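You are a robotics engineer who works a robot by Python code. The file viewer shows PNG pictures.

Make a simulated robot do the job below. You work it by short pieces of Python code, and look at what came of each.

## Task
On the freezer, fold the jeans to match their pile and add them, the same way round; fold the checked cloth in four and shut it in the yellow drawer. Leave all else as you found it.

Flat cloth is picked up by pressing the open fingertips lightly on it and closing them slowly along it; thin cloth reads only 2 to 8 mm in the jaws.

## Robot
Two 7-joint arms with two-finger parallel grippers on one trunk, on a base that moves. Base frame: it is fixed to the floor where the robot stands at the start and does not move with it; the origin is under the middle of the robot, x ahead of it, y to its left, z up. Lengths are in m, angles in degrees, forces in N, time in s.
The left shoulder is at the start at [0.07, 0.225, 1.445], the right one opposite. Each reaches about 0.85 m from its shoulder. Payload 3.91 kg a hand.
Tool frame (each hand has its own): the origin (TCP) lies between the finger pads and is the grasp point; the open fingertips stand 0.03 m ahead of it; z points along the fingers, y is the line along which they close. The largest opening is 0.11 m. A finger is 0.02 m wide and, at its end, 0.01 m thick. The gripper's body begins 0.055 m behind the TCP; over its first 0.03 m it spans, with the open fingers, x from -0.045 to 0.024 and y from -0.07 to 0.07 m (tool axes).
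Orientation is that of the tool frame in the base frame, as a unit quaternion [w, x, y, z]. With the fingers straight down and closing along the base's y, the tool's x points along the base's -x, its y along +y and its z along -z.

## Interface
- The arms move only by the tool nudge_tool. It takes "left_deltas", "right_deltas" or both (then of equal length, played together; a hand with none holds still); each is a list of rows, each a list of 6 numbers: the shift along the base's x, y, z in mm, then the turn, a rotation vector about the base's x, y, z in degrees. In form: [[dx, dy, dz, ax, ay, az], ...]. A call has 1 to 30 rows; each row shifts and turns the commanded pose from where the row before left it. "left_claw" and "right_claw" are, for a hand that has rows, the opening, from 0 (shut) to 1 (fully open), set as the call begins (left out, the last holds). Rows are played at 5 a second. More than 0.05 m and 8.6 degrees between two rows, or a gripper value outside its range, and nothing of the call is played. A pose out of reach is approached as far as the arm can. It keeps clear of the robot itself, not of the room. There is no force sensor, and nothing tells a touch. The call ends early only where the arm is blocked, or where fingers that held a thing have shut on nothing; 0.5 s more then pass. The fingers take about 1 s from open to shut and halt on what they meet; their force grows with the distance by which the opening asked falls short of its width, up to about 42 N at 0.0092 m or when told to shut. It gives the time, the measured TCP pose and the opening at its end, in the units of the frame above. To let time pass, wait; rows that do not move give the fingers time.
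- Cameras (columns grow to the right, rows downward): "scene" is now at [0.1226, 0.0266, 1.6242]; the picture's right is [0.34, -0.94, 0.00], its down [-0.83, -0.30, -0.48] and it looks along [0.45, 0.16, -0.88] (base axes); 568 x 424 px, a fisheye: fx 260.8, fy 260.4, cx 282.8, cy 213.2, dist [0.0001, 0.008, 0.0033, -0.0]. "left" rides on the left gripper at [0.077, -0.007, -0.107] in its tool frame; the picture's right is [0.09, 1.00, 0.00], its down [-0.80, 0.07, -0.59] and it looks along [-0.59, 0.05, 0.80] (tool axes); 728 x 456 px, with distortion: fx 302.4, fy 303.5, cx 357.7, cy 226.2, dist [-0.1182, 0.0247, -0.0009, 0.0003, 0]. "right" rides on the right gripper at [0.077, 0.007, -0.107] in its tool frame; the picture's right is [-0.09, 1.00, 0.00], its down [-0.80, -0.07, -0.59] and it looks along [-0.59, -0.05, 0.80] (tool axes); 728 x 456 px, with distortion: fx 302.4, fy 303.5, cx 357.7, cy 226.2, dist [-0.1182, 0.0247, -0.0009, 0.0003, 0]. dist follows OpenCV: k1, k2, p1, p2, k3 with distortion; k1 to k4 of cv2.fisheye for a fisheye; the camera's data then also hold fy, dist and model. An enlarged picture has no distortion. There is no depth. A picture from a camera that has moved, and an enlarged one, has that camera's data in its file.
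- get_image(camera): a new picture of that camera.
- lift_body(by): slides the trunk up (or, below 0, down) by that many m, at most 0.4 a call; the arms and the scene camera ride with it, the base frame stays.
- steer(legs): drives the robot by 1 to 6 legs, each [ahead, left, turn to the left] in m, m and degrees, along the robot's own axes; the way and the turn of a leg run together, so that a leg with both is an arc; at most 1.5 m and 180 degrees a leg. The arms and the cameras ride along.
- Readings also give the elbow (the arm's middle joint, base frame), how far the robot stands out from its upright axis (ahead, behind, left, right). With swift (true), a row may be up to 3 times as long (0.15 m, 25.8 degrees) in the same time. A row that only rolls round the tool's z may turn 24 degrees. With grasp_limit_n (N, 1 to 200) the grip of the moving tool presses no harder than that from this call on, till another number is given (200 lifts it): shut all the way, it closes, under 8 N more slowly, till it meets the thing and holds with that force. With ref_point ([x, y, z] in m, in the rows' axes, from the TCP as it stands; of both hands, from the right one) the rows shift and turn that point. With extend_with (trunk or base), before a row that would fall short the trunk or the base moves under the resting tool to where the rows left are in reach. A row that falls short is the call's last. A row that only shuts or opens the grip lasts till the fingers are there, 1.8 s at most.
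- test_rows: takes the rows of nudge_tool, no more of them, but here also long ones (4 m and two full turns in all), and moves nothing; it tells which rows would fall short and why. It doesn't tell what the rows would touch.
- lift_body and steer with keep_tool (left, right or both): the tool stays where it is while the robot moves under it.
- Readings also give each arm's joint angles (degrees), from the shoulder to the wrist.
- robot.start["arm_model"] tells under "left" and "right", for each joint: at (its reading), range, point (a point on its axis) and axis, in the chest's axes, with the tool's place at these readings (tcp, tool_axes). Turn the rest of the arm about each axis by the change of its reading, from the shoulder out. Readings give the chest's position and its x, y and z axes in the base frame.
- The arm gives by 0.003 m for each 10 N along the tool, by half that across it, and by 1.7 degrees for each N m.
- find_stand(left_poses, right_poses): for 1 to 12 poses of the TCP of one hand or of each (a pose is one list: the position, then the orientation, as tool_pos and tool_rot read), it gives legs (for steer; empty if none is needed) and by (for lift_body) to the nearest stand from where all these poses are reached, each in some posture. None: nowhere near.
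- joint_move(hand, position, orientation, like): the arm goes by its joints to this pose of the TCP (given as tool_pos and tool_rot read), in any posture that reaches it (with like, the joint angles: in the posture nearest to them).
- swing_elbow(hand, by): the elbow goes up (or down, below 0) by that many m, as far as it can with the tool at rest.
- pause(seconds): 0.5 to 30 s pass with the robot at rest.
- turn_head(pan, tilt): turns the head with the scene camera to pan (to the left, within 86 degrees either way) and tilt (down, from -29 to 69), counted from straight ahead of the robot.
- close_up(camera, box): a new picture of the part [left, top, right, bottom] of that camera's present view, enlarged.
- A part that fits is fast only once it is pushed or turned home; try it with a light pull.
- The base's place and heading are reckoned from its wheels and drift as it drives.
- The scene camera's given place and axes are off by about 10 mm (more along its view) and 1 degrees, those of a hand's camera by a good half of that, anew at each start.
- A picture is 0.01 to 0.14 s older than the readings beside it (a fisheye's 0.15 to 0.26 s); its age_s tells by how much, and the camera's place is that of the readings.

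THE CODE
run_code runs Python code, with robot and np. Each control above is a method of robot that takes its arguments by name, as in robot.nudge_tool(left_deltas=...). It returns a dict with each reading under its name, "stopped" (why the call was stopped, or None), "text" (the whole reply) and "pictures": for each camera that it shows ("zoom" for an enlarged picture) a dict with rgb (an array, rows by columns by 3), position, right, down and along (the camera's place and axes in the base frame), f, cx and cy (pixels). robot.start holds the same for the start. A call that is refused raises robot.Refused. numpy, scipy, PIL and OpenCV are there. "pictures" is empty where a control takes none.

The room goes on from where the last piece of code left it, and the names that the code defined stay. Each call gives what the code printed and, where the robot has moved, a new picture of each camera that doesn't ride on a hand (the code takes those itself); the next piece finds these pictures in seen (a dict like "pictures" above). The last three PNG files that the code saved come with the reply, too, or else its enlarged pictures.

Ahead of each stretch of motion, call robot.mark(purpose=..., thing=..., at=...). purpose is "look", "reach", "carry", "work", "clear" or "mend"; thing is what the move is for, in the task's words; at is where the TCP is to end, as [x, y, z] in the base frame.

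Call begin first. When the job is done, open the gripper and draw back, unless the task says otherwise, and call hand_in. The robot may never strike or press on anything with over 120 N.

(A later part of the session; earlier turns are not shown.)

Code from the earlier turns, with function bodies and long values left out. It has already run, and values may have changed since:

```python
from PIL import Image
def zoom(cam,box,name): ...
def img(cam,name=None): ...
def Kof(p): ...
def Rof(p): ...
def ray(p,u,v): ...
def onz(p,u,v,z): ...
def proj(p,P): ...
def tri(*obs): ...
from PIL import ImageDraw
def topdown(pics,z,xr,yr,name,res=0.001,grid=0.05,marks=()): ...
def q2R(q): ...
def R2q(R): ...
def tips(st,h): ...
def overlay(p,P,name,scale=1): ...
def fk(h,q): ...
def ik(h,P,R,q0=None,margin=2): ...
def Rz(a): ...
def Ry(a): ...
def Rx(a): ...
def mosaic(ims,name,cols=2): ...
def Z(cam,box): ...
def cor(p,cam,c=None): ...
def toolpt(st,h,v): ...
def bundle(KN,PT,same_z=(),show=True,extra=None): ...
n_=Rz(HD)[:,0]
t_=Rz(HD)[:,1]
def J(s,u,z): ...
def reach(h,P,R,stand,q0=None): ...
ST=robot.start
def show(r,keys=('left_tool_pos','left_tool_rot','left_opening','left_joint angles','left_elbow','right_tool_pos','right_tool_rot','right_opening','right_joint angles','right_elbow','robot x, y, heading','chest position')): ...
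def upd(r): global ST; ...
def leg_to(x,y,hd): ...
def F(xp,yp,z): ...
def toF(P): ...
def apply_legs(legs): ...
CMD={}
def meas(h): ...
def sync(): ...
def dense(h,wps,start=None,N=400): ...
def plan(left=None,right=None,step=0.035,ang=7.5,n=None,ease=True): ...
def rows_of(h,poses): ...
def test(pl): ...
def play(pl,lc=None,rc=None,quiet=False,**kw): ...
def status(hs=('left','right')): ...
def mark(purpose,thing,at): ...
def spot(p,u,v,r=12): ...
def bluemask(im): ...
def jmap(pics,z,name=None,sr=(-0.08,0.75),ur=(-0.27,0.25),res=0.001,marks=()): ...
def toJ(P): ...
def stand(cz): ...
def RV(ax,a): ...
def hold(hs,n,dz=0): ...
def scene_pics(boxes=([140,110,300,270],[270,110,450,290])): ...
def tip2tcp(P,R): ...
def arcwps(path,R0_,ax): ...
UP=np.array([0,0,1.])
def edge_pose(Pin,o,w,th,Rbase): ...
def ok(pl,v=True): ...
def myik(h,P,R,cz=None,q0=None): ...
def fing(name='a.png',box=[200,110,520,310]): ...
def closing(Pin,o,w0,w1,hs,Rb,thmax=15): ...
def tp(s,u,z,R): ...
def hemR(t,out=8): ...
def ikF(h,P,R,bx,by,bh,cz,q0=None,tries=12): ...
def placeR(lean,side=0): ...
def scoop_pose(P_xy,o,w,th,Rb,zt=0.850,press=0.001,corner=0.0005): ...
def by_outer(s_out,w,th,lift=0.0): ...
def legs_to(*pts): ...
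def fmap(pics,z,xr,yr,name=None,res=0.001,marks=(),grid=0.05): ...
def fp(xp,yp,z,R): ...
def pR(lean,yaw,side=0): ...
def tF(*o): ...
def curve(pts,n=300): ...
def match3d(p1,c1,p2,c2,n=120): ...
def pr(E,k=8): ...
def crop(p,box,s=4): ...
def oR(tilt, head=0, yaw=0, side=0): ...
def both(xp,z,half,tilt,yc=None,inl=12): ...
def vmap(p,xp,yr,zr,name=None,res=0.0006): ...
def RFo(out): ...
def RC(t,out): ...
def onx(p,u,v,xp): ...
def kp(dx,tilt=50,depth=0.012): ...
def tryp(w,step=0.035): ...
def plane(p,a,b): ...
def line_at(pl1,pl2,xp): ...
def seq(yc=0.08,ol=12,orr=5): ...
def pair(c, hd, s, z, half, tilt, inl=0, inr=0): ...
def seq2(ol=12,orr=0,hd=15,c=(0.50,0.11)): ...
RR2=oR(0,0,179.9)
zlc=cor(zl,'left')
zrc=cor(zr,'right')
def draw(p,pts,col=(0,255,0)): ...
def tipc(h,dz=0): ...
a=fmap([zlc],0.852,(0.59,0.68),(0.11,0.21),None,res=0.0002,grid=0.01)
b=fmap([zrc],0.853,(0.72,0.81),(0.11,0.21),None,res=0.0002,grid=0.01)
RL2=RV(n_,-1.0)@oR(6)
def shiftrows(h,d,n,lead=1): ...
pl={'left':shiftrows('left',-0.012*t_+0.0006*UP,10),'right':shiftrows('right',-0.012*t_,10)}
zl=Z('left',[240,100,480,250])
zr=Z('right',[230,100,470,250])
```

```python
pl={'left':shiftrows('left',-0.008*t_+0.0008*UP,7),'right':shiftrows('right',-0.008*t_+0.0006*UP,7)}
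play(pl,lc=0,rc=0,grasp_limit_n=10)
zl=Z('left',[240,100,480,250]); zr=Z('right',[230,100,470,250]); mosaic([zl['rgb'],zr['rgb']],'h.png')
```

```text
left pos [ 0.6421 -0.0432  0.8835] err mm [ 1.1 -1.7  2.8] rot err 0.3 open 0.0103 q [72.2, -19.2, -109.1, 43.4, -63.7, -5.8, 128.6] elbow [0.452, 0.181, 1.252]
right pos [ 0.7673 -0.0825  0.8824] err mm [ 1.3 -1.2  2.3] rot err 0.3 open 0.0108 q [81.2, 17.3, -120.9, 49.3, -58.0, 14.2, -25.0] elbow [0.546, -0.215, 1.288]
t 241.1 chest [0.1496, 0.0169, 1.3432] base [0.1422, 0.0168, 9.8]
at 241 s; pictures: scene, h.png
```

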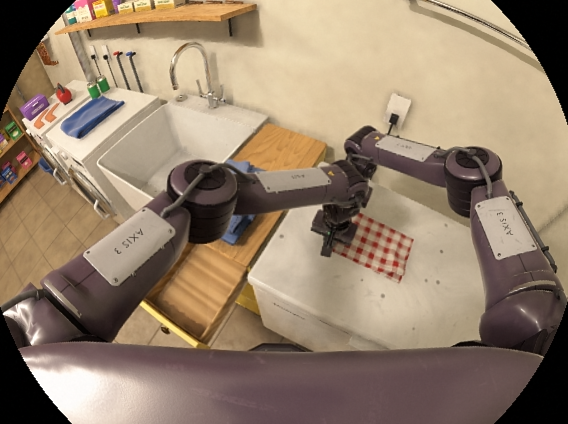

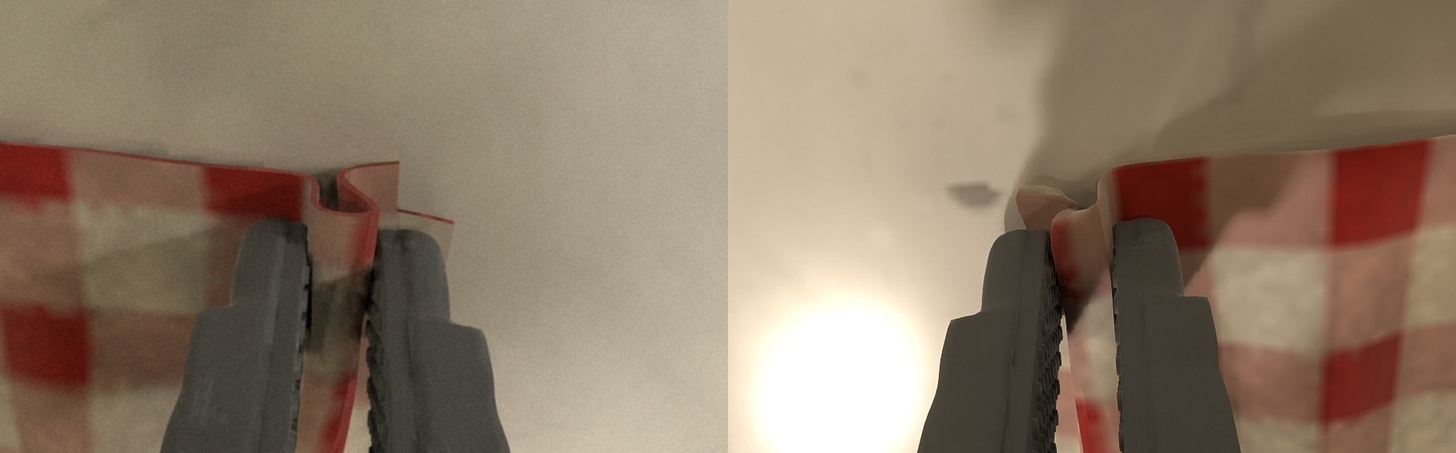

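```python
for h in('left','right'): P,R=CMD[h]; print(h,toF(P+0.03*R[:,2]))
pl={h:[CMD[h]]*2 for h in('left','right')}
play(pl,lc=0,rc=0,grasp_limit_n=30)
RL2b=oR(6)
pl=plan(left=[fp(0.630,0.1395,0.865,RL2b),fp(0.630,0.135,0.92,RL2b)],right=[fp(0.758,0.137,0.865,RR2),fp(0.758,0.133,0.92,RR2)],step=0.025)
if ok(pl):
    play(pl)
    pl_=img('left'); pr_=img('right'); mosaic([pl_['rgb'],pr_['rgb']],'h.png'); zoom('scene',[295,190,425,290],'zs.png')
```

```text
left [0.63   0.1395]
right [0.758 0.137]
left pos [ 0.6416 -0.0437  0.8837] err mm [ 0.6 -2.2  3. ] rot err 0.4 open 0.0087 q [72.2, -18.6, -108.9, 44.4, -63.3, -6.3, 128.8] elbow [0.453, 0.184, 1.252]
right pos [ 0.7667 -0.0836  0.8825] err mm [ 0.7 -2.3  2.4] rot err 0.3 open 0.0083 q [81.2, 17.7, -120.7, 50.0, -57.9, 13.8, -25.0] elbow [0.546, -0.217, 1.289]
t 242.0 chest [0.1495, 0.0165, 1.3432] base [0.1421, 0.0167, 9.8]
TEST: every row is in reach
left pos [ 0.6399 -0.0484  0.9514] err mm [ 0.3 -2.   1.6] rot err 0.2 open 0.0085 q [80.2, -16.2, -104.2, 54.1, -70.8, -5.5, 135.0] elbow [0.465, 0.198, 1.291]
right pos [ 0.7656 -0.0875  0.9504] err mm [ 0.7 -2.4  0.4] rot err 0.2 open 0.0032 q [90.5, 23.0, -120.2, 61.5, -63.2, 14.1, -21.9] elbow [0.548, -0.244, 1.336]
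t 243.9 chest [0.151, 0.0162, 1.3433] base [0.1421, 0.0168, 9.8]
at 244 s; pictures: scene, h.png, zs.png
```

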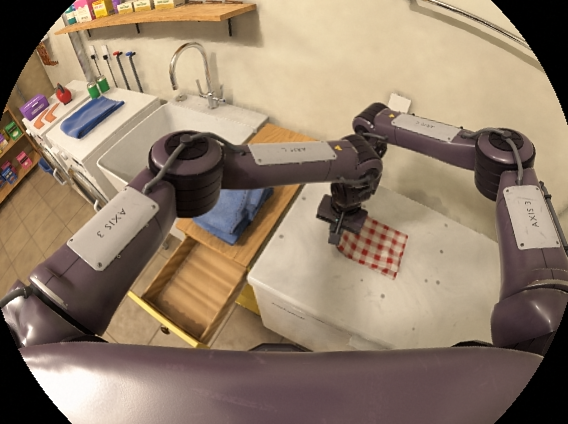

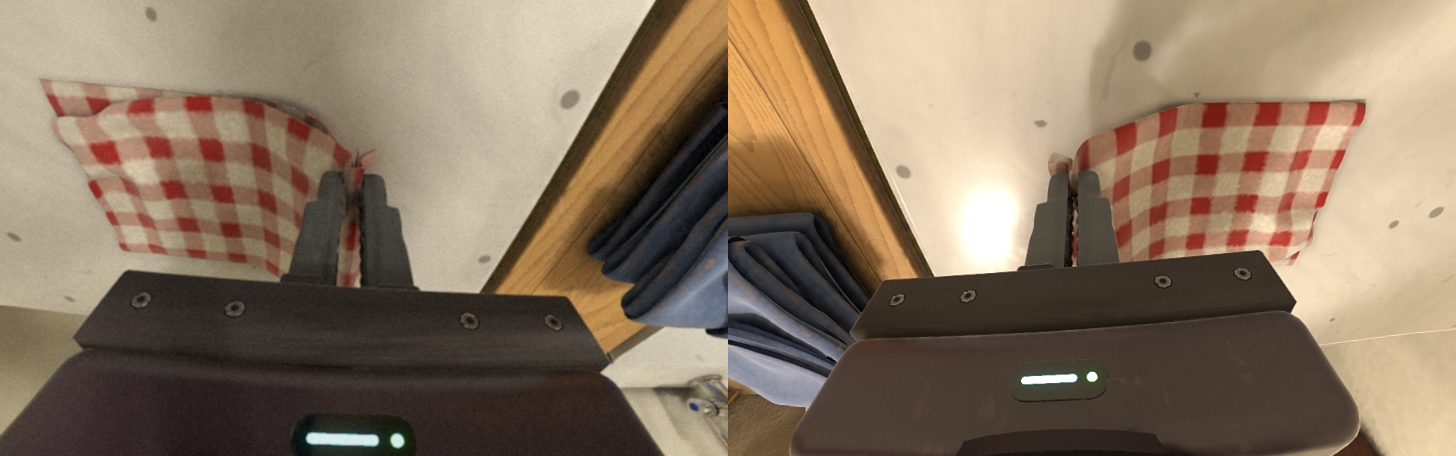

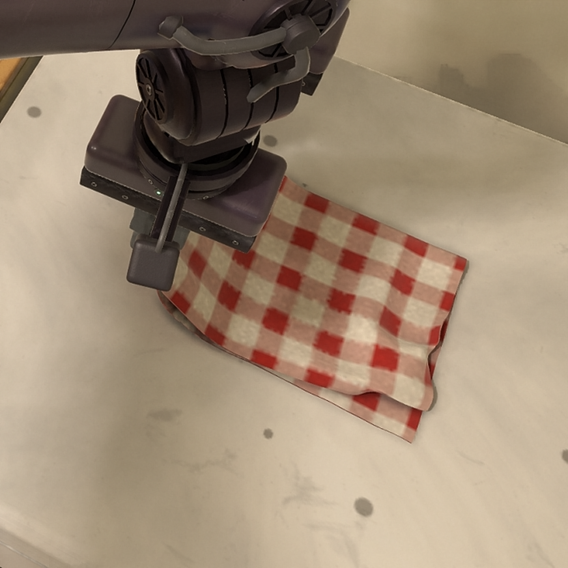

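```python
zl=Z('left',[220,80,460,230]); zr=Z('right',[250,90,490,240]); mosaic([zl['rgb'],zr['rgb']],'h.png')
```

```text
at 244 s; pictures: h.png
```

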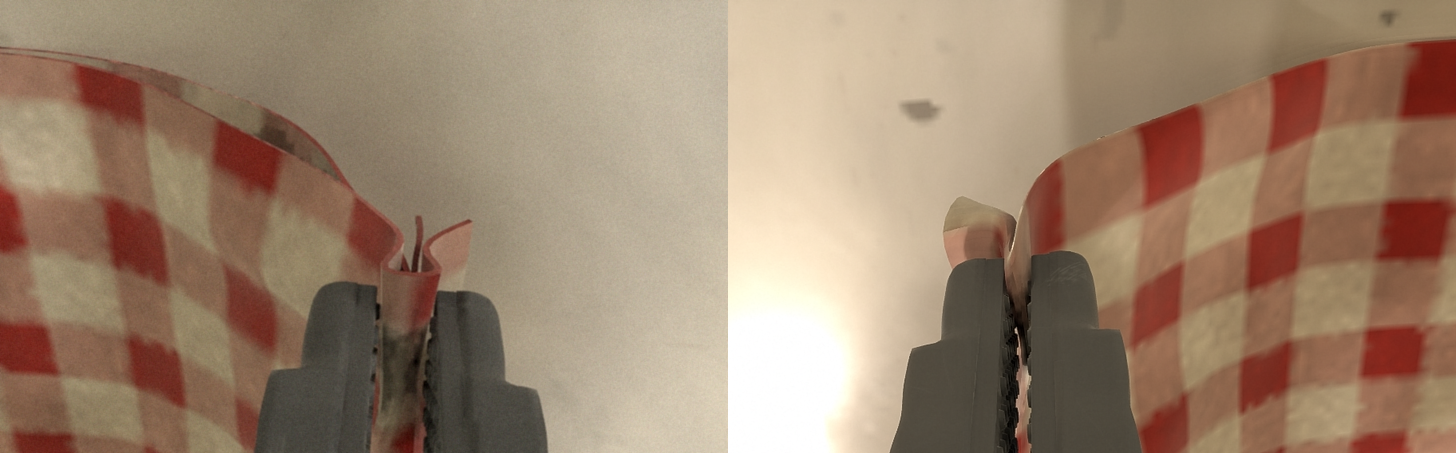

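```python
HALF=0.064
l,r=pair((0.694,0.134),90,0,0.92,HALF,0,6,0); print(np.abs(l[0]-CMD['left'][0]).max(),np.abs(r[0]-CMD['right'][0]).max(),np.abs(l[1]-CMD['left'][1]).max(),np.abs(r[1]-CMD['right'][1]).max())
C2=(0.53,0.105); H2=20
W=[pair((0.688,0.115),84,0,1.01,HALF,0,6,1),pair((0.65,0.095),62,0,1.10,HALF,0,6,2),pair((0.59,0.10),38,0,1.13,HALF,0,6,3),pair(C2,H2,0,1.13,HALF,0,6,3)]
pl=plan(left=[w[0] for w in W],right=[w[1] for w in W],step=0.03,ang=6.5); print(len(pl['left']))
if ok(pl):
    mark('work','checked cloth',pl['left'][-1][0]); play(pl)
    pl_=img('left'); pr_=img('right'); mosaic([pl_['rgb'],pr_['rgb']],'h.png'); zoom('scene',[250,190,430,330],'zs.png')
```

```text
0.0009598052919751535 0.000959805291975202 4.996003610813204e-16 0.0016747479220886596
15
TEST: every row is in reach
left pos [0.5336 0.0178 1.1616] err mm [-0.2 -1.2  1.8] rot err 0.3 open 0.0025 q [119.1, 7.8, -103.6, 105.2, -66.3, 24.7, 94.7] elbow [0.431, 0.317, 1.486]
right pos [ 0.5426 -0.1166  1.1602] err mm [ 0.2 -3.2  0.2] rot err 0.4 open 0.0032 q [132.9, 54.3, -120.4, 131.0, -75.7, 22.4, 79.7] elbow [0.435, -0.397, 1.465]
t 247.7 chest [0.1489, 0.0162, 1.3439] base [0.1422, 0.0167, 9.8]
at 250 s; pictures: scene, h.png, zs.png
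```

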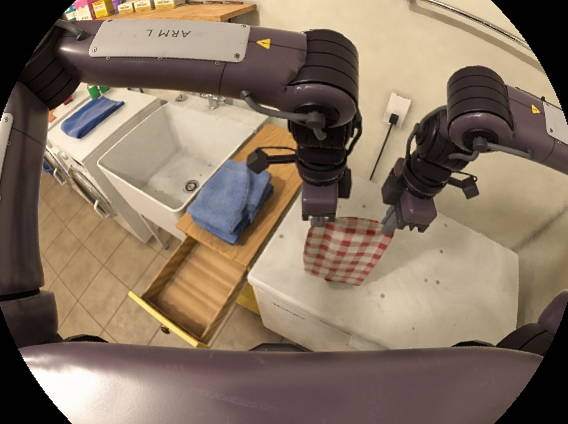

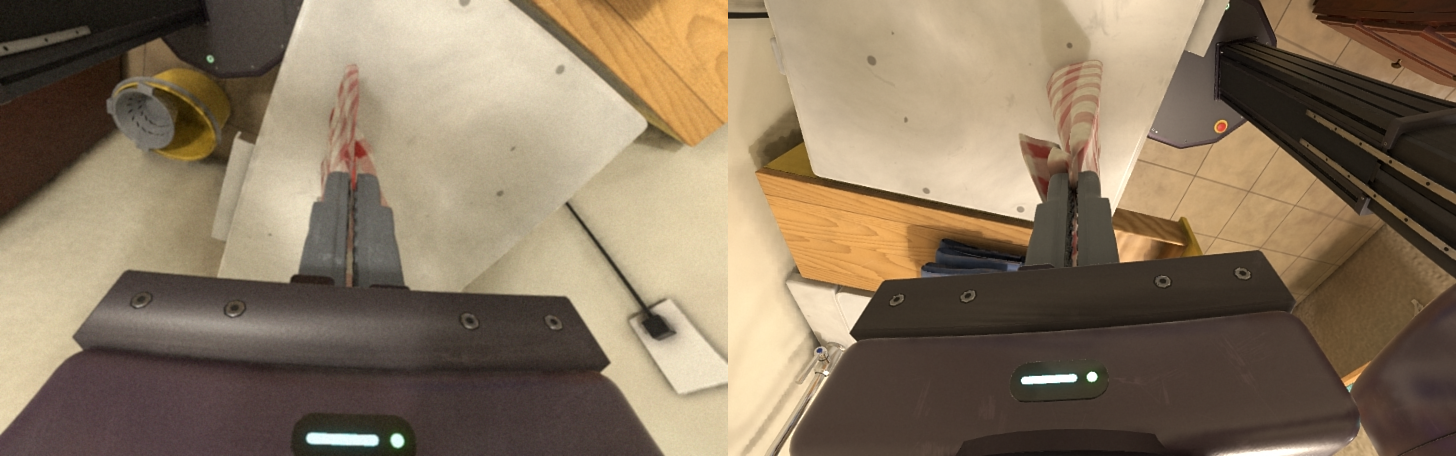

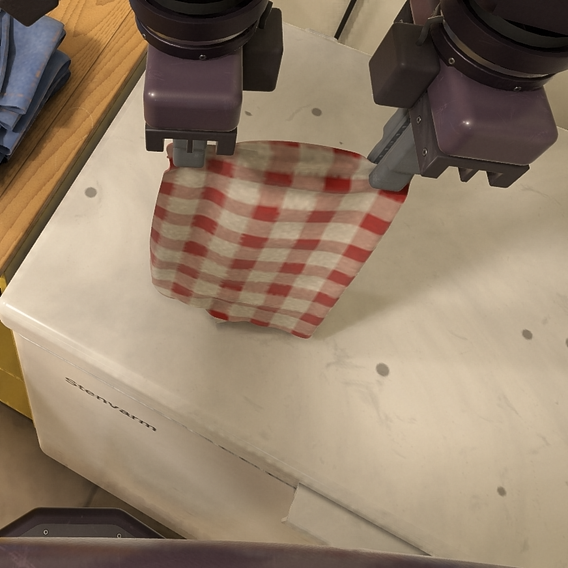

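```python
zl=Z('left',[270,50,450,240]); zr=Z('right',[250,50,430,240]); mosaic([zl['rgb'],zr['rgb']],'h.png'); zs=zoom('scene',[290,200,410,300],'zs.png')
```

```text
at 250 s; pictures: h.png, zs.png
```

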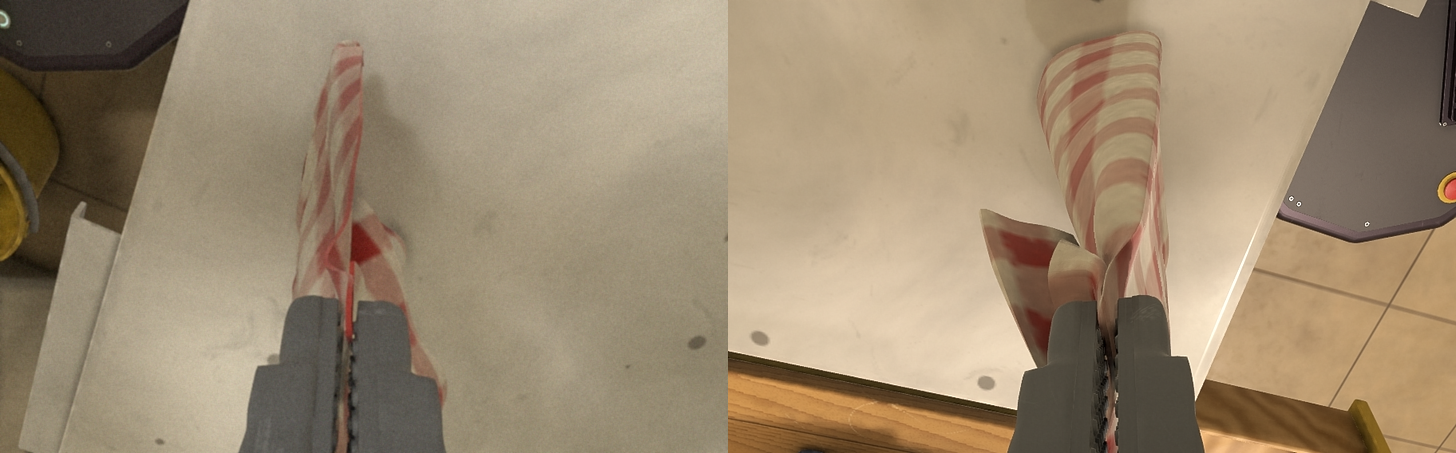

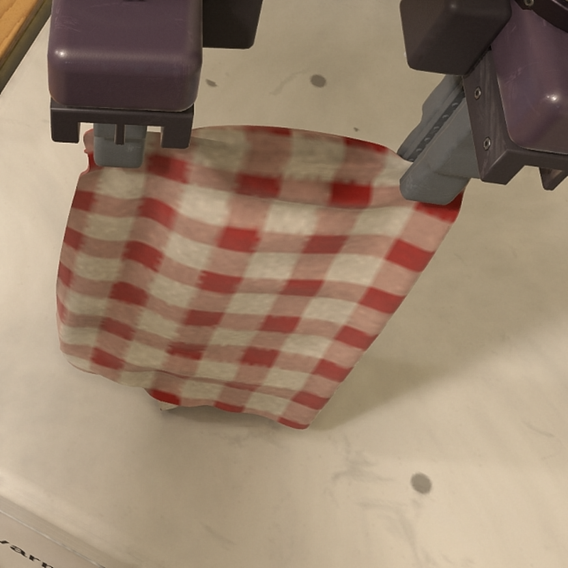

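```python
zl=Z('left',[310,110,410,220]); zr=Z('right',[270,110,370,220]); mosaic([zl['rgb'],zr['rgb']],'h.png'); zs2=zoom('scene',[300,245,380,300],'zs.png')
zlc,zrc,zsc=cor(zl,'left'),cor(zr,'right'),cor(zs2,'scene')
print(toF(np.array(zl['position'])),zl['position'][2],toF(np.array(zr['position'])),zr['position'][2],toF(np.array(zs2['position'])))
```

```text
[0.47088827 0.24740712] 1.2594 [ 0.57620748 -0.0393598 ] 1.2631 [0.25547239 0.11471347]
at 250 s; pictures: h.png, zs.png
```

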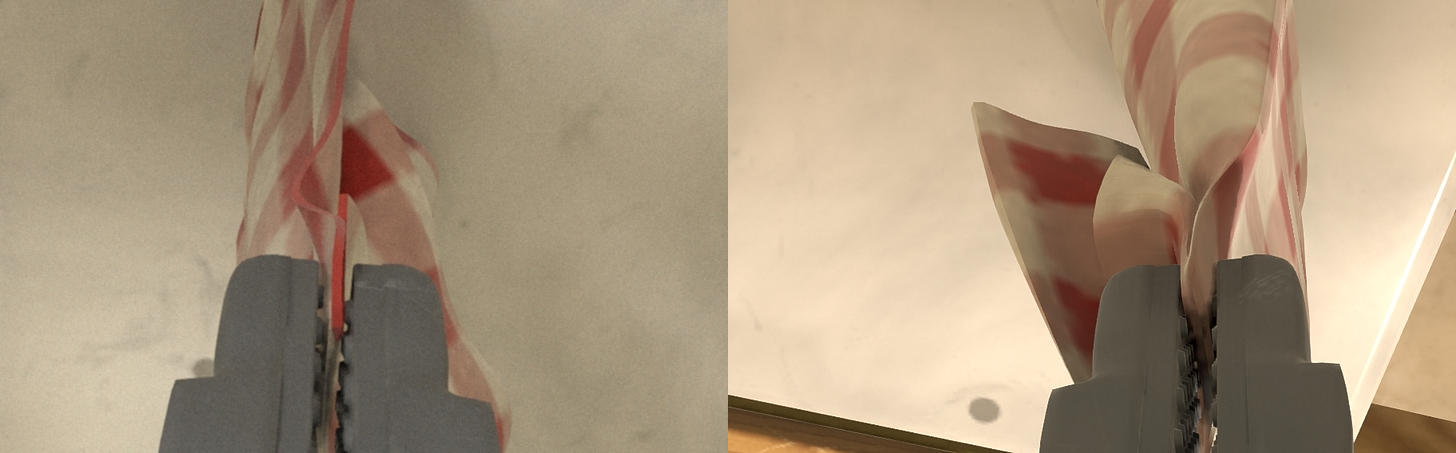

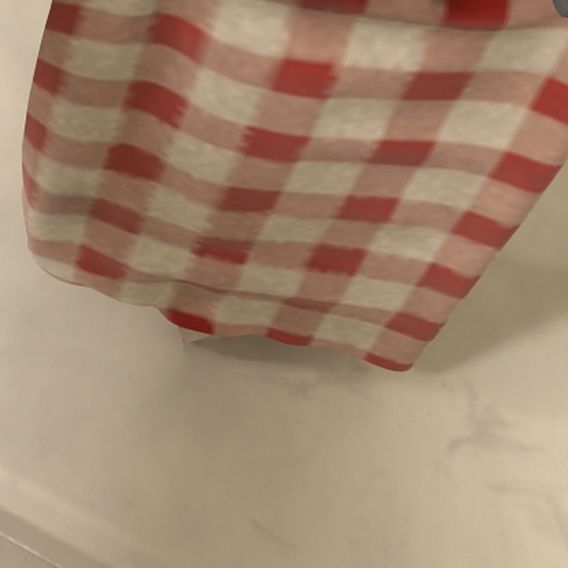

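```python
mark('mend','checked cloth',F(0.52,-0.06,1.16))
r=upd(robot.steer(legs=[[0,0,-25]])); sync(); status()
def tipF(h):
    P,R=meas(h); T=P+0.03*R[:,2]; return np.r_[toF(T),T[2]].round(4)
print(tipF('left'),tipF('right'))
zl=Z('left',[270,50,450,240]); zr=Z('right',[250,50,430,240]); mosaic([zl['rgb'],zr['rgb']],'h.png')
```

```text
left pos [ 0.4983 -0.1465  1.1612] err mm [0. 0. 0.] rot err 0.0 open 0.0025 q [119.0, 7.7, -103.7, 105.0, -66.3, 24.8, 94.2] elbow [0.531, 0.167, 1.486]
right pos [ 0.45   -0.2716  1.1604] err mm [0. 0. 0.] rot err 0.0 open 0.0032 q [132.9, 54.1, -120.4, 130.9, -75.7, 22.4, 79.6] elbow [0.233, -0.481, 1.466]
t 251.7 chest [0.149, 0.0153, 1.3439] base [0.147, 0.0186, -15.3]
[ 0.5191 -0.004   1.1314] [ 0.5081 -0.1329  1.1304]
at 253 s; pictures: scene, h.png
```

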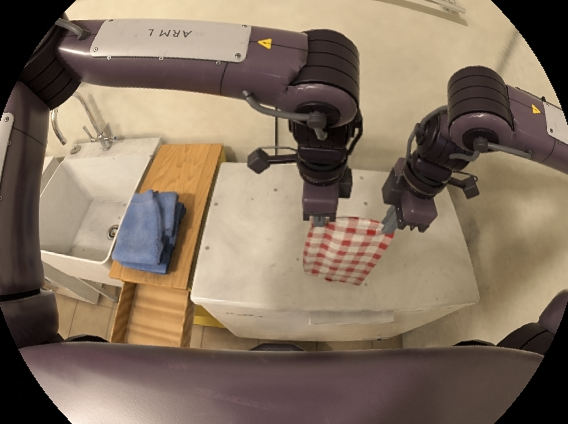

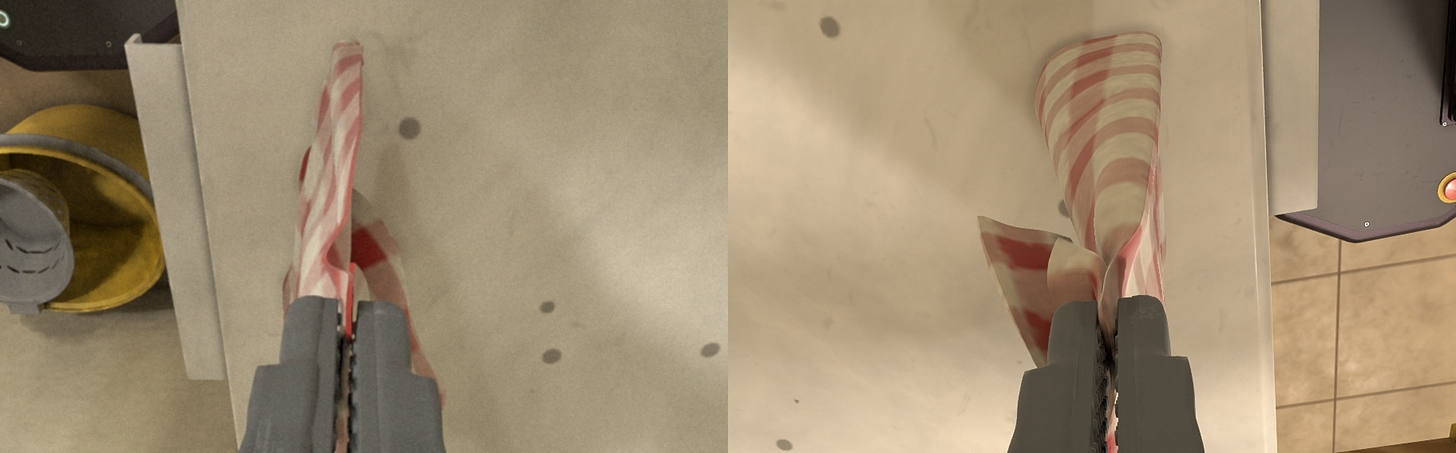

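```python
YC2=0.06
def pr2(xp,z,tilt,yc=None,hd=0,il=6,ir=3,half=None):
    return pair((xp,YC2 if yc is None else yc),hd,0,z,HALF if half is None else half,tilt,il,ir)
W=[pr2(0.60,1.155,5,-0.02,-3),pr2(0.72,1.165,12,0.04,-1),pr2(0.80,1.16,16)]
pl1=plan(left=[w[0] for w in W],right=[w[1] for w in W],step=0.028); print(len(pl1['left']))
W2=[pr2(0.795,1.125,16),pr2(0.765,1.08,16),pr2(0.69,0.995,18),pr2(0.60,0.915,24),pr2(0.545,0.875,30)]
save=dict(CMD)
for h in('left','right'): CMD[h]=pl1[h][-1]
pl2=plan(left=[w[0] for w in W2],right=[w[1] for w in W2],step=0.026); CMD.update(save); print(len(pl2['left']))
pl={h:pl1[h]+pl2[h] for h in pl1}; print(len(pl['left']))
if ok(pl):
    mark('mend','checked cloth',pl['left'][-1][0]); play(pl1)
    zl=Z('left',[270,50,450,240]); zr=Z('right',[250,50,430,240]); mosaic([zl['rgb'],zr['rgb']],'h.png'); ok(pl2)
```

```text
13
17
30
TEST: every row is in reach
left pos [ 0.7958 -0.1012  1.188 ] err mm [ 0.2 -1.  -0.7] rot err 0.3 open 0.0025 q [117.6, 8.5, -123.3, 64.5, -59.6, 26.6, 59.1] elbow [0.539, 0.172, 1.473]
right pos [ 0.7582 -0.2286  1.1881] err mm [-0.2 -1.  -0.7] rot err 0.3 open 0.0032 q [117.8, 9.7, -122.7, 65.8, -63.2, 23.8, 60.0] elbow [0.403, -0.322, 1.474]
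t 257.7 chest [0.151, 0.0152, 1.3445] base [0.147, 0.0186, -15.3]
TEST: every row is in reach
at 260 s; pictures: scene, h.png
```

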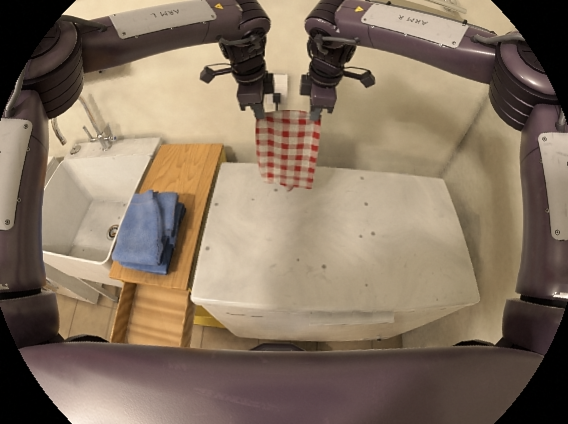

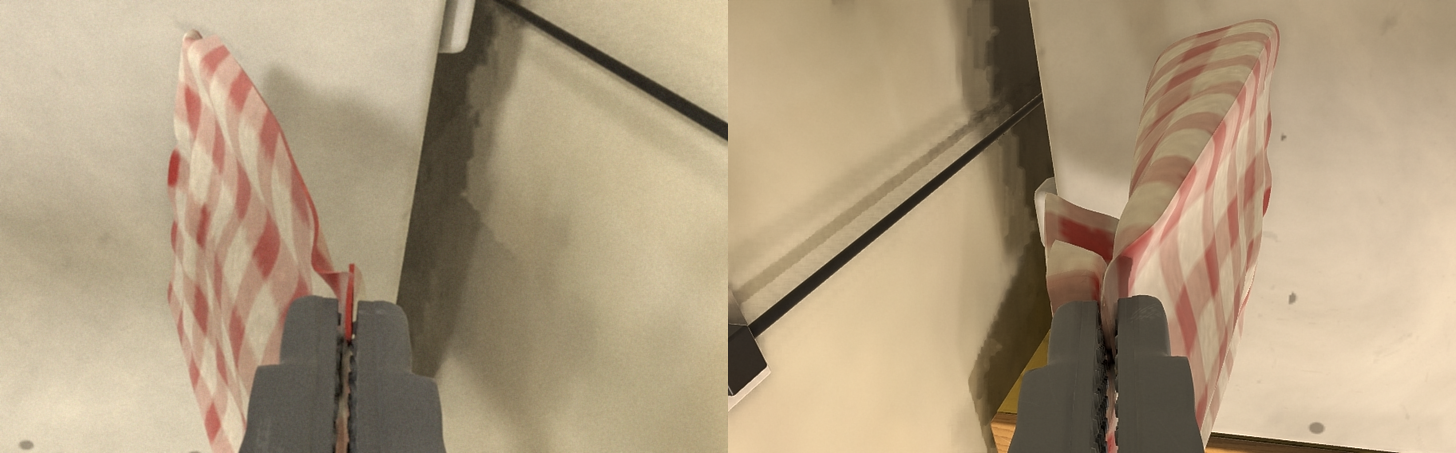

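```python
zs=zoom('scene',[235,95,345,205],'zs.png'); zsc=cor(zs,'scene')
```

```text
at 260 s; pictures: zs.png
```

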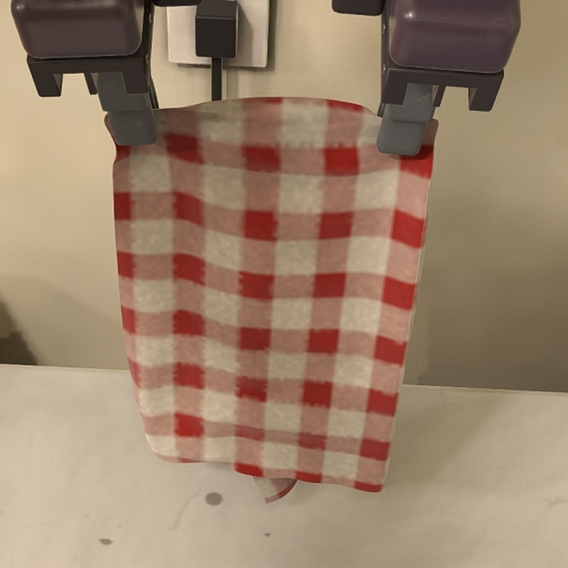

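```python
print(onx(zsc,300,482,0.80),onx(zsc,268,503,0.81),onx(zsc,382,491,0.80),onx(zsc,160,458,0.81))
mark('mend','checked cloth',pl2['left'][-1][0]); play(pl2)
pl_=img('left'); pr_=img('right'); mosaic([pl_['rgb'],pr_['rgb']],'h.png'); zs=zoom('scene',[215,160,365,290],'zs.png')
```

```text
[0.8    0.0248 0.8926] [0.81   0.0454 0.856 ] [ 0.8    -0.0316  0.8863] [0.81   0.1203 0.9003]
left pos [ 0.5436 -0.0278  0.9006] err mm [-0.9 -1.  -0.2] rot err 0.2 open 0.0025 q [82.2, 25.5, -127.2, 114.2, -39.4, -50.4, 72.0] elbow [0.564, 0.255, 1.294]
right pos [ 0.5068 -0.1552  0.901 ] err mm [-0.4 -1.1  0.1] rot err 0.4 open 0.0032 q [83.7, 21.9, -128.0, 113.7, -47.8, -50.5, 83.8] elbow [0.399, -0.386, 1.3]
t 264.9 chest [0.1491, 0.016, 1.3437] base [0.147, 0.0186, -15.3]
at 265 s; pictures: scene, h.png, zs.png
```

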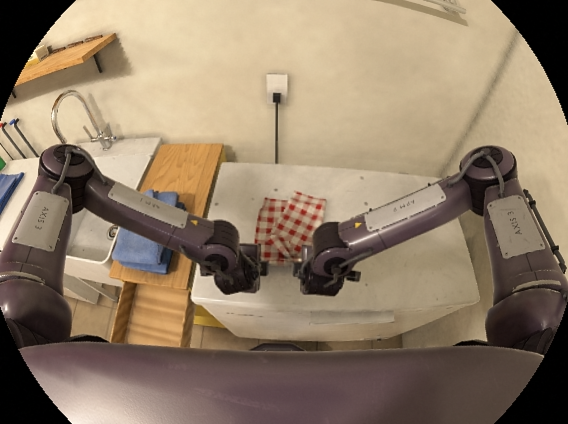

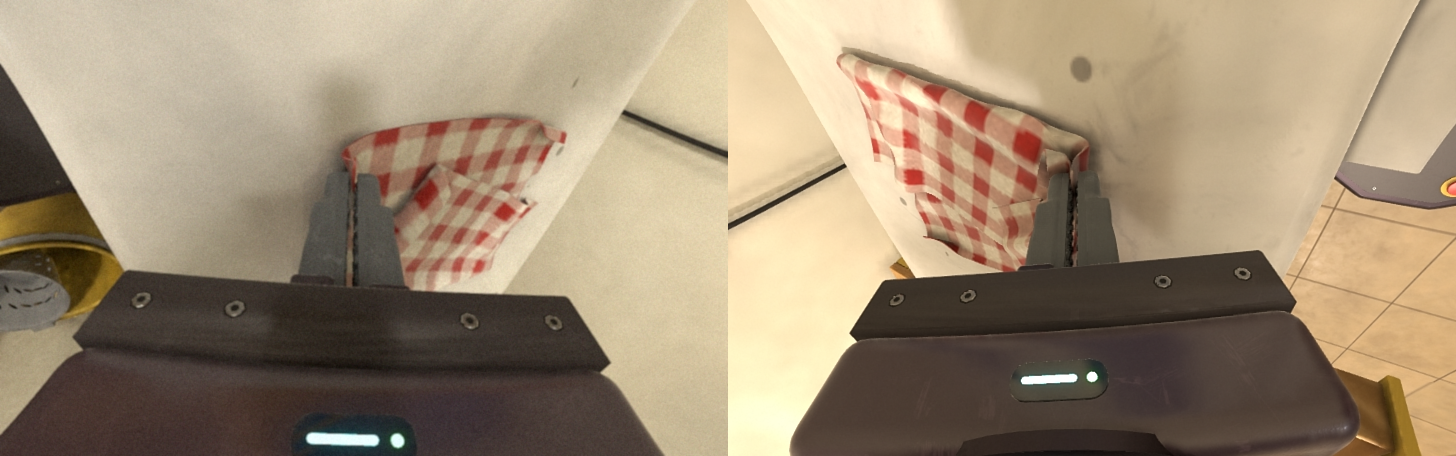

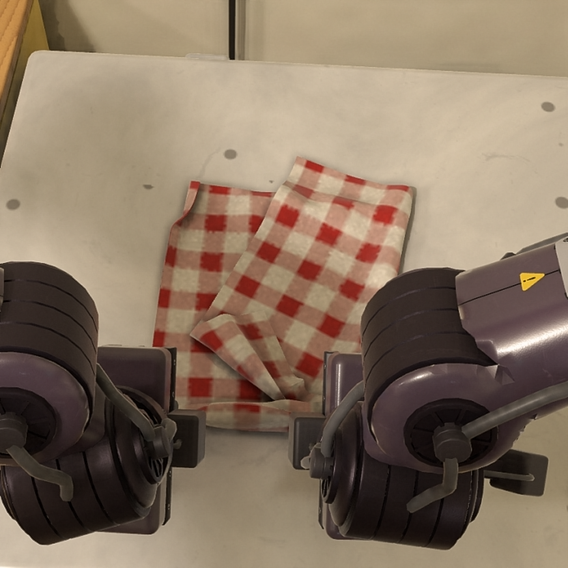

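```python
zs=zoom('scene',[245,183,335,273],'zs.png'); zsc=cor(zs,'scene')
fmap([zsc],0.854,(0.50,0.86),(-0.10,0.18),'m.png',res=0.0004)
zl=Z('left',[330,100,590,290]); zr=Z('right',[90,30,390,280]); mosaic([zl['rgb'],zr['rgb']],'h.png')
```

```text
at 265 s; pictures: zs.png, m.png, h.png
```

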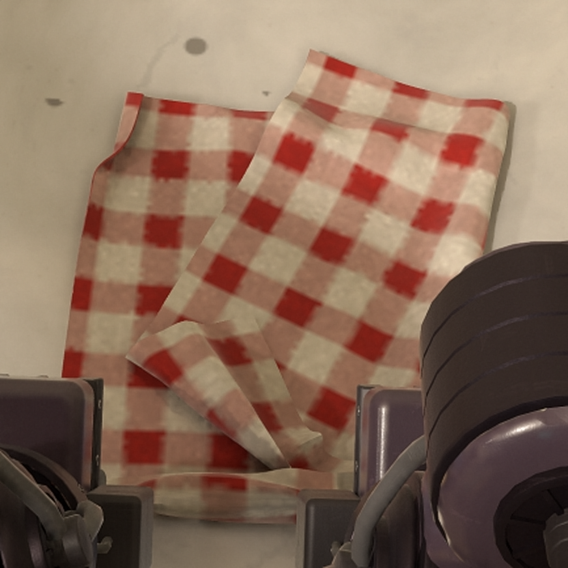

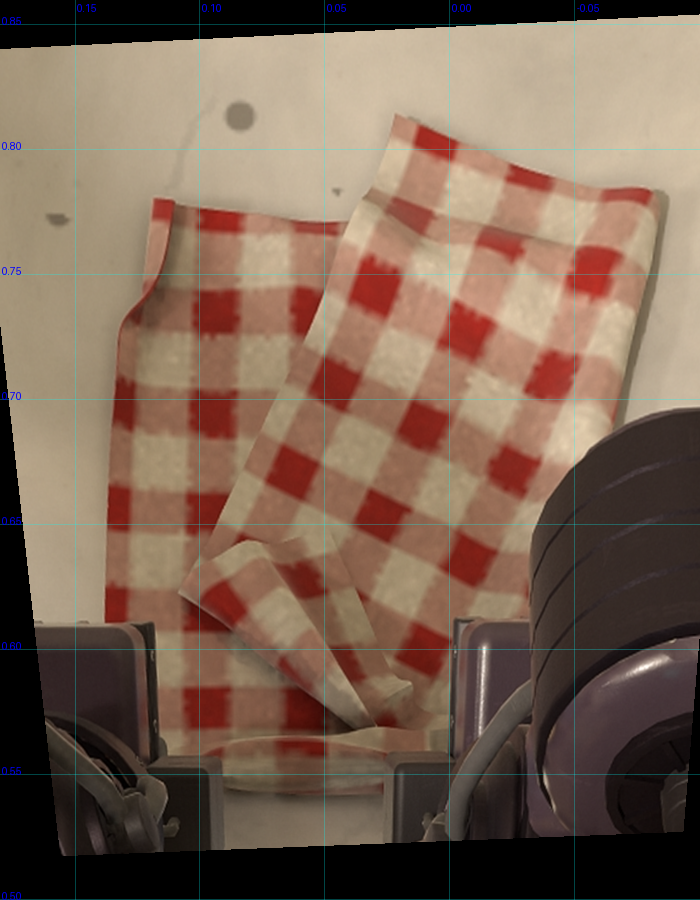

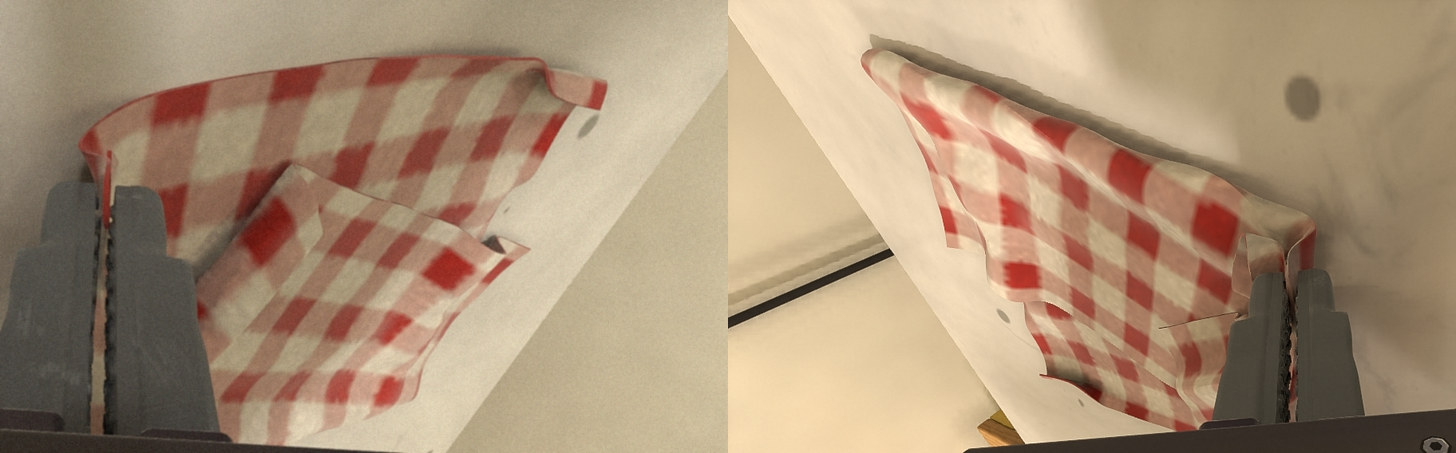

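```python
zlc,zrc=cor(zl,'left'),cor(zr,'right')
print('c4',tF((zlc,290,161),(zsc,127,357)))
print('c3',tF((zlc,530,247),(zsc,311,50)),tF((zrc,946-728,247),(zsc,311,50)))
print('c2',tF((zlc,606,81),(zsc,128,92)),tF((zlc,602,110),(zsc,143,95)))
print('wr',tF((zlc,508,255),(zsc,285,97)))
z1=Z('left',[400,140,480,220]); z2=Z('scene',[258,225,303,265]); z3=Z('left',[490,110,580,230]); z4=Z('scene',[255,185,305,220])
mosaic([z1['rgb'],z2['rgb'],z3['rgb'],z4['rgb']],'h.png')
```

```text
c4 (array([0.6253, 0.1086, 0.8506]), [0.0006, 0.0006])
c3 (array([0.8128, 0.022 , 0.8561]), [0.0008, 0.0008]) (array([0.8071, 0.0234, 0.8605]), [0.0019, 0.0019])
c2 (array([0.7755, 0.118 , 0.8612]), [0.0003, 0.0003]) (array([0.7691, 0.1099, 0.8679]), [0.0007, 0.0007])
wr (array([0.7734, 0.0355, 0.8646]), [0.0002, 0.0002])
at 265 s; pictures: h.png
```

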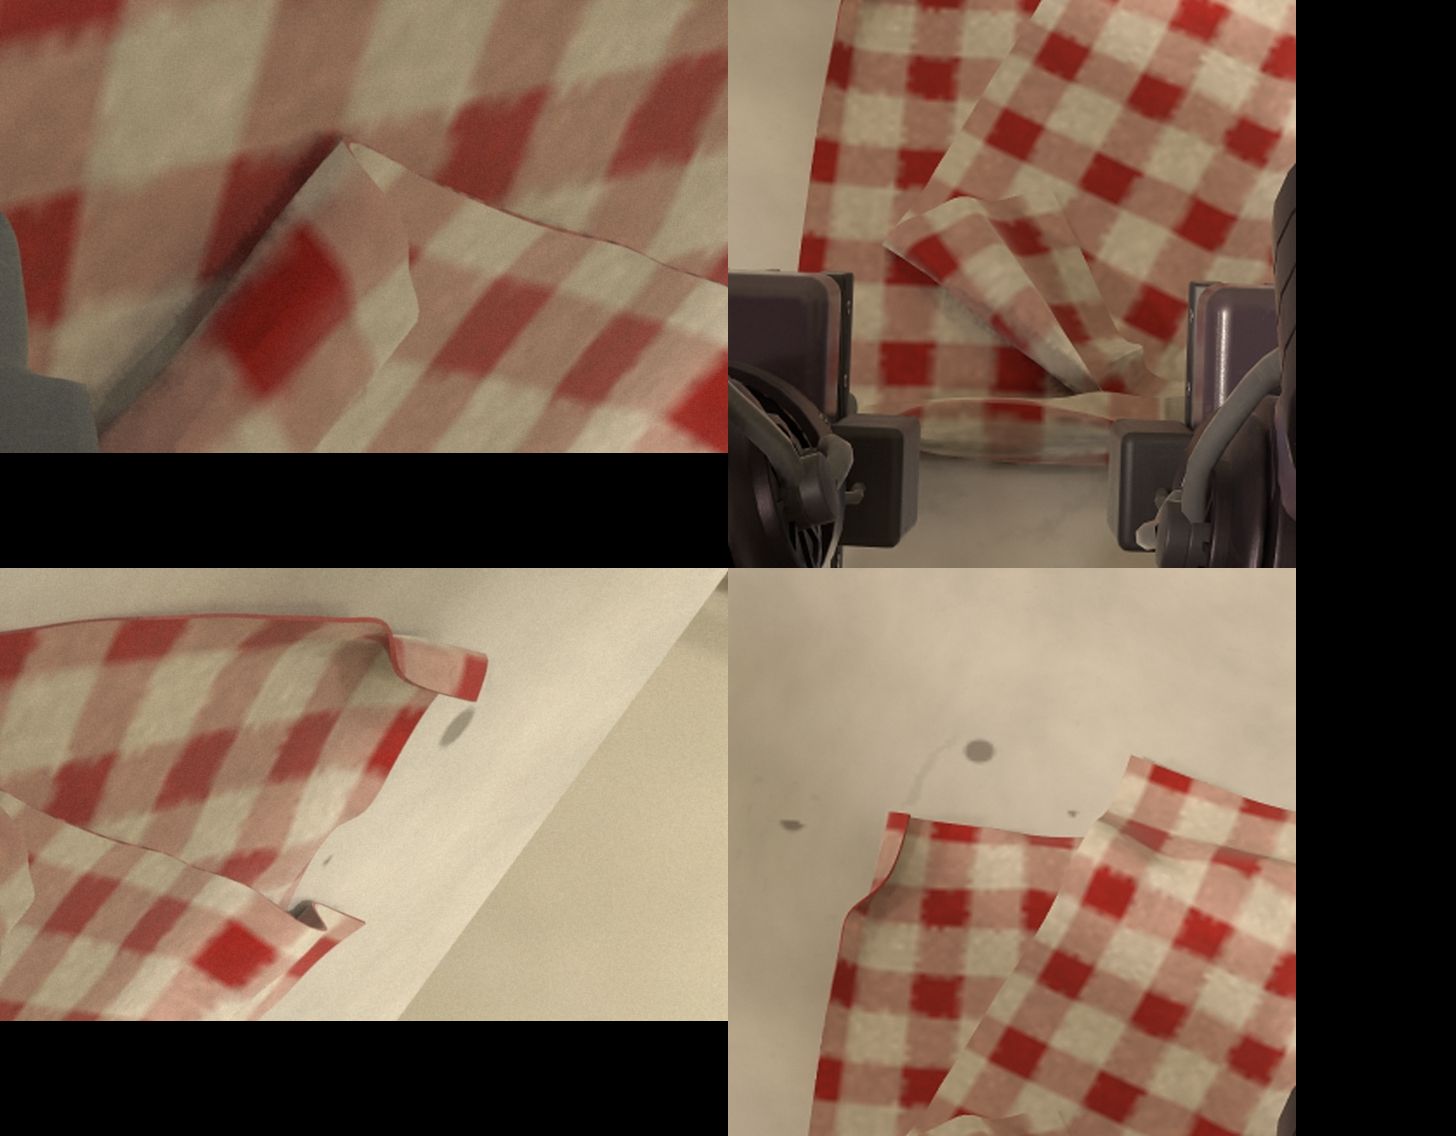

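```python
print('c4',tF((zrc,432,327),(zsc,257,317)))
z1=Z('right',[240,170,340,260]); z2=Z('left',[380,180,460,260]); z3=Z('scene',[272,228,302,262])
mosaic([z1['rgb'],z2['rgb'],z3['rgb']],'h.png')
z1c,z2c,z3c=cor(z1,'right'),cor(z2,'left'),cor(z3,'scene')
```

```text
c4 (array([0.6457, 0.0475, 0.854 ]), [0.0017, 0.0017])
at 265 s; pictures: h.png
```

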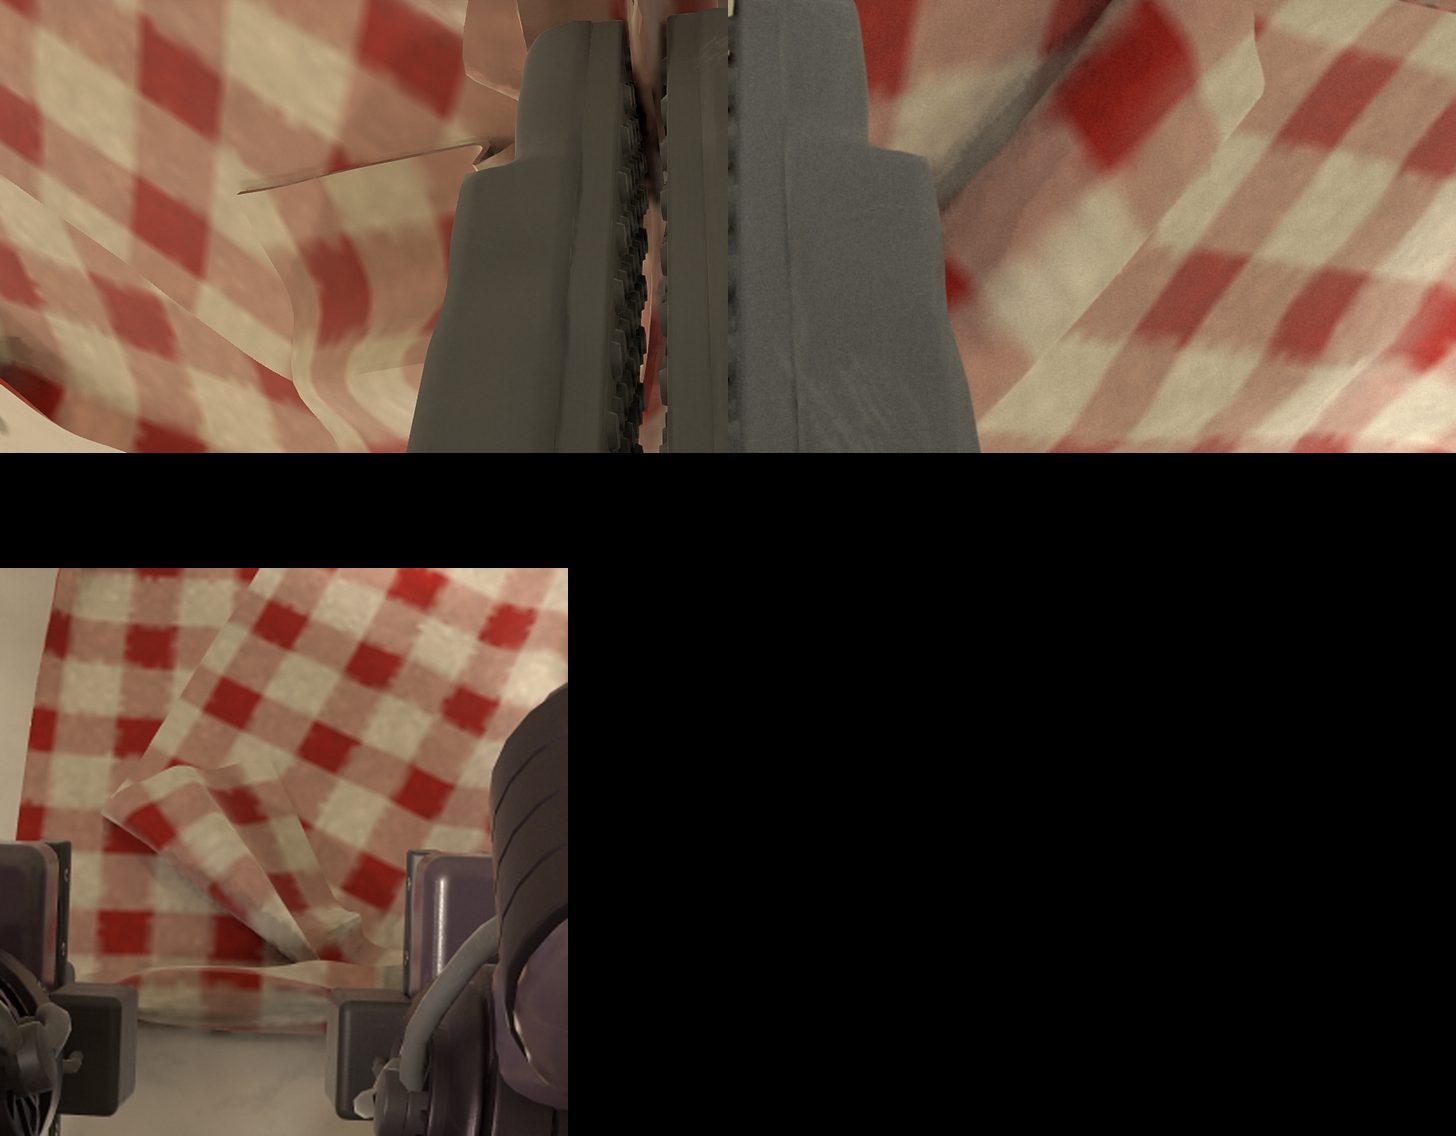

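```python
W=[pr2(0.535,0.868,37),pr2(0.528,0.864,42)]
pl1=plan(left=[w[0] for w in W],right=[w[1] for w in W],n=3)
def offs(pose,d): return (pose[0]+np.array(d),pose[1])
cy=np.cos(np.radians(42))*n_+np.sin(np.radians(42))*UP   # toward the far (upper) finger
pl2={}
for h in('left','right'):
    p=pl1[h][-1]; z=p[1][:,2]
    pl2[h]=[offs(p,0.003*cy),offs(p,0.012*cy),offs(p,0.017*cy),offs(p,0.017*cy-0.008*z-0.004*n_),offs(p,0.015*cy-0.020*z-0.012*n_),offs(p,0.015*cy-0.036*z-0.018*n_),offs(p,0.018*cy-0.052*z-0.018*n_)]
if ok({h:pl1[h]+pl2[h] for h in pl1}):
    mark('mend','checked cloth',pl1['left'][-1][0]); play(pl1,quiet=True)
    mark('clear','checked cloth',pl2['left'][-1][0]); play(pl2,lc=0.042/0.11,rc=0.042/0.11,grasp_limit_n=30)
    pl_=img('left'); pr_=img('right'); mosaic([pl_['rgb'],pr_['rgb']],'h.png'); zs=zoom('scene',[235,183,345,293],'zs.png')
```

```text
TEST: every row is in reach
left pos [ 0.4867 -0.0061  0.9364] err mm [-0.5 -1.8 -0.2] rot err 0.3 open 0.0416 q [76.8, 29.0, -129.8, 127.3, -31.0, -77.1, 65.1] elbow [0.556, 0.276, 1.27]
right pos [ 0.4462 -0.1411  0.9367] err mm [-1.2 -1.6 -0.2] rot err 0.1 open 0.0421 q [59.9, 32.2, -110.1, 124.8, -61.5, -83.6, 79.4] elbow [0.332, -0.416, 1.206]
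t 268.2 chest [0.1475, 0.0161, 1.3437] base [0.147, 0.0186, -15.3]
at 268 s; pictures: scene, h.png, zs.png
```

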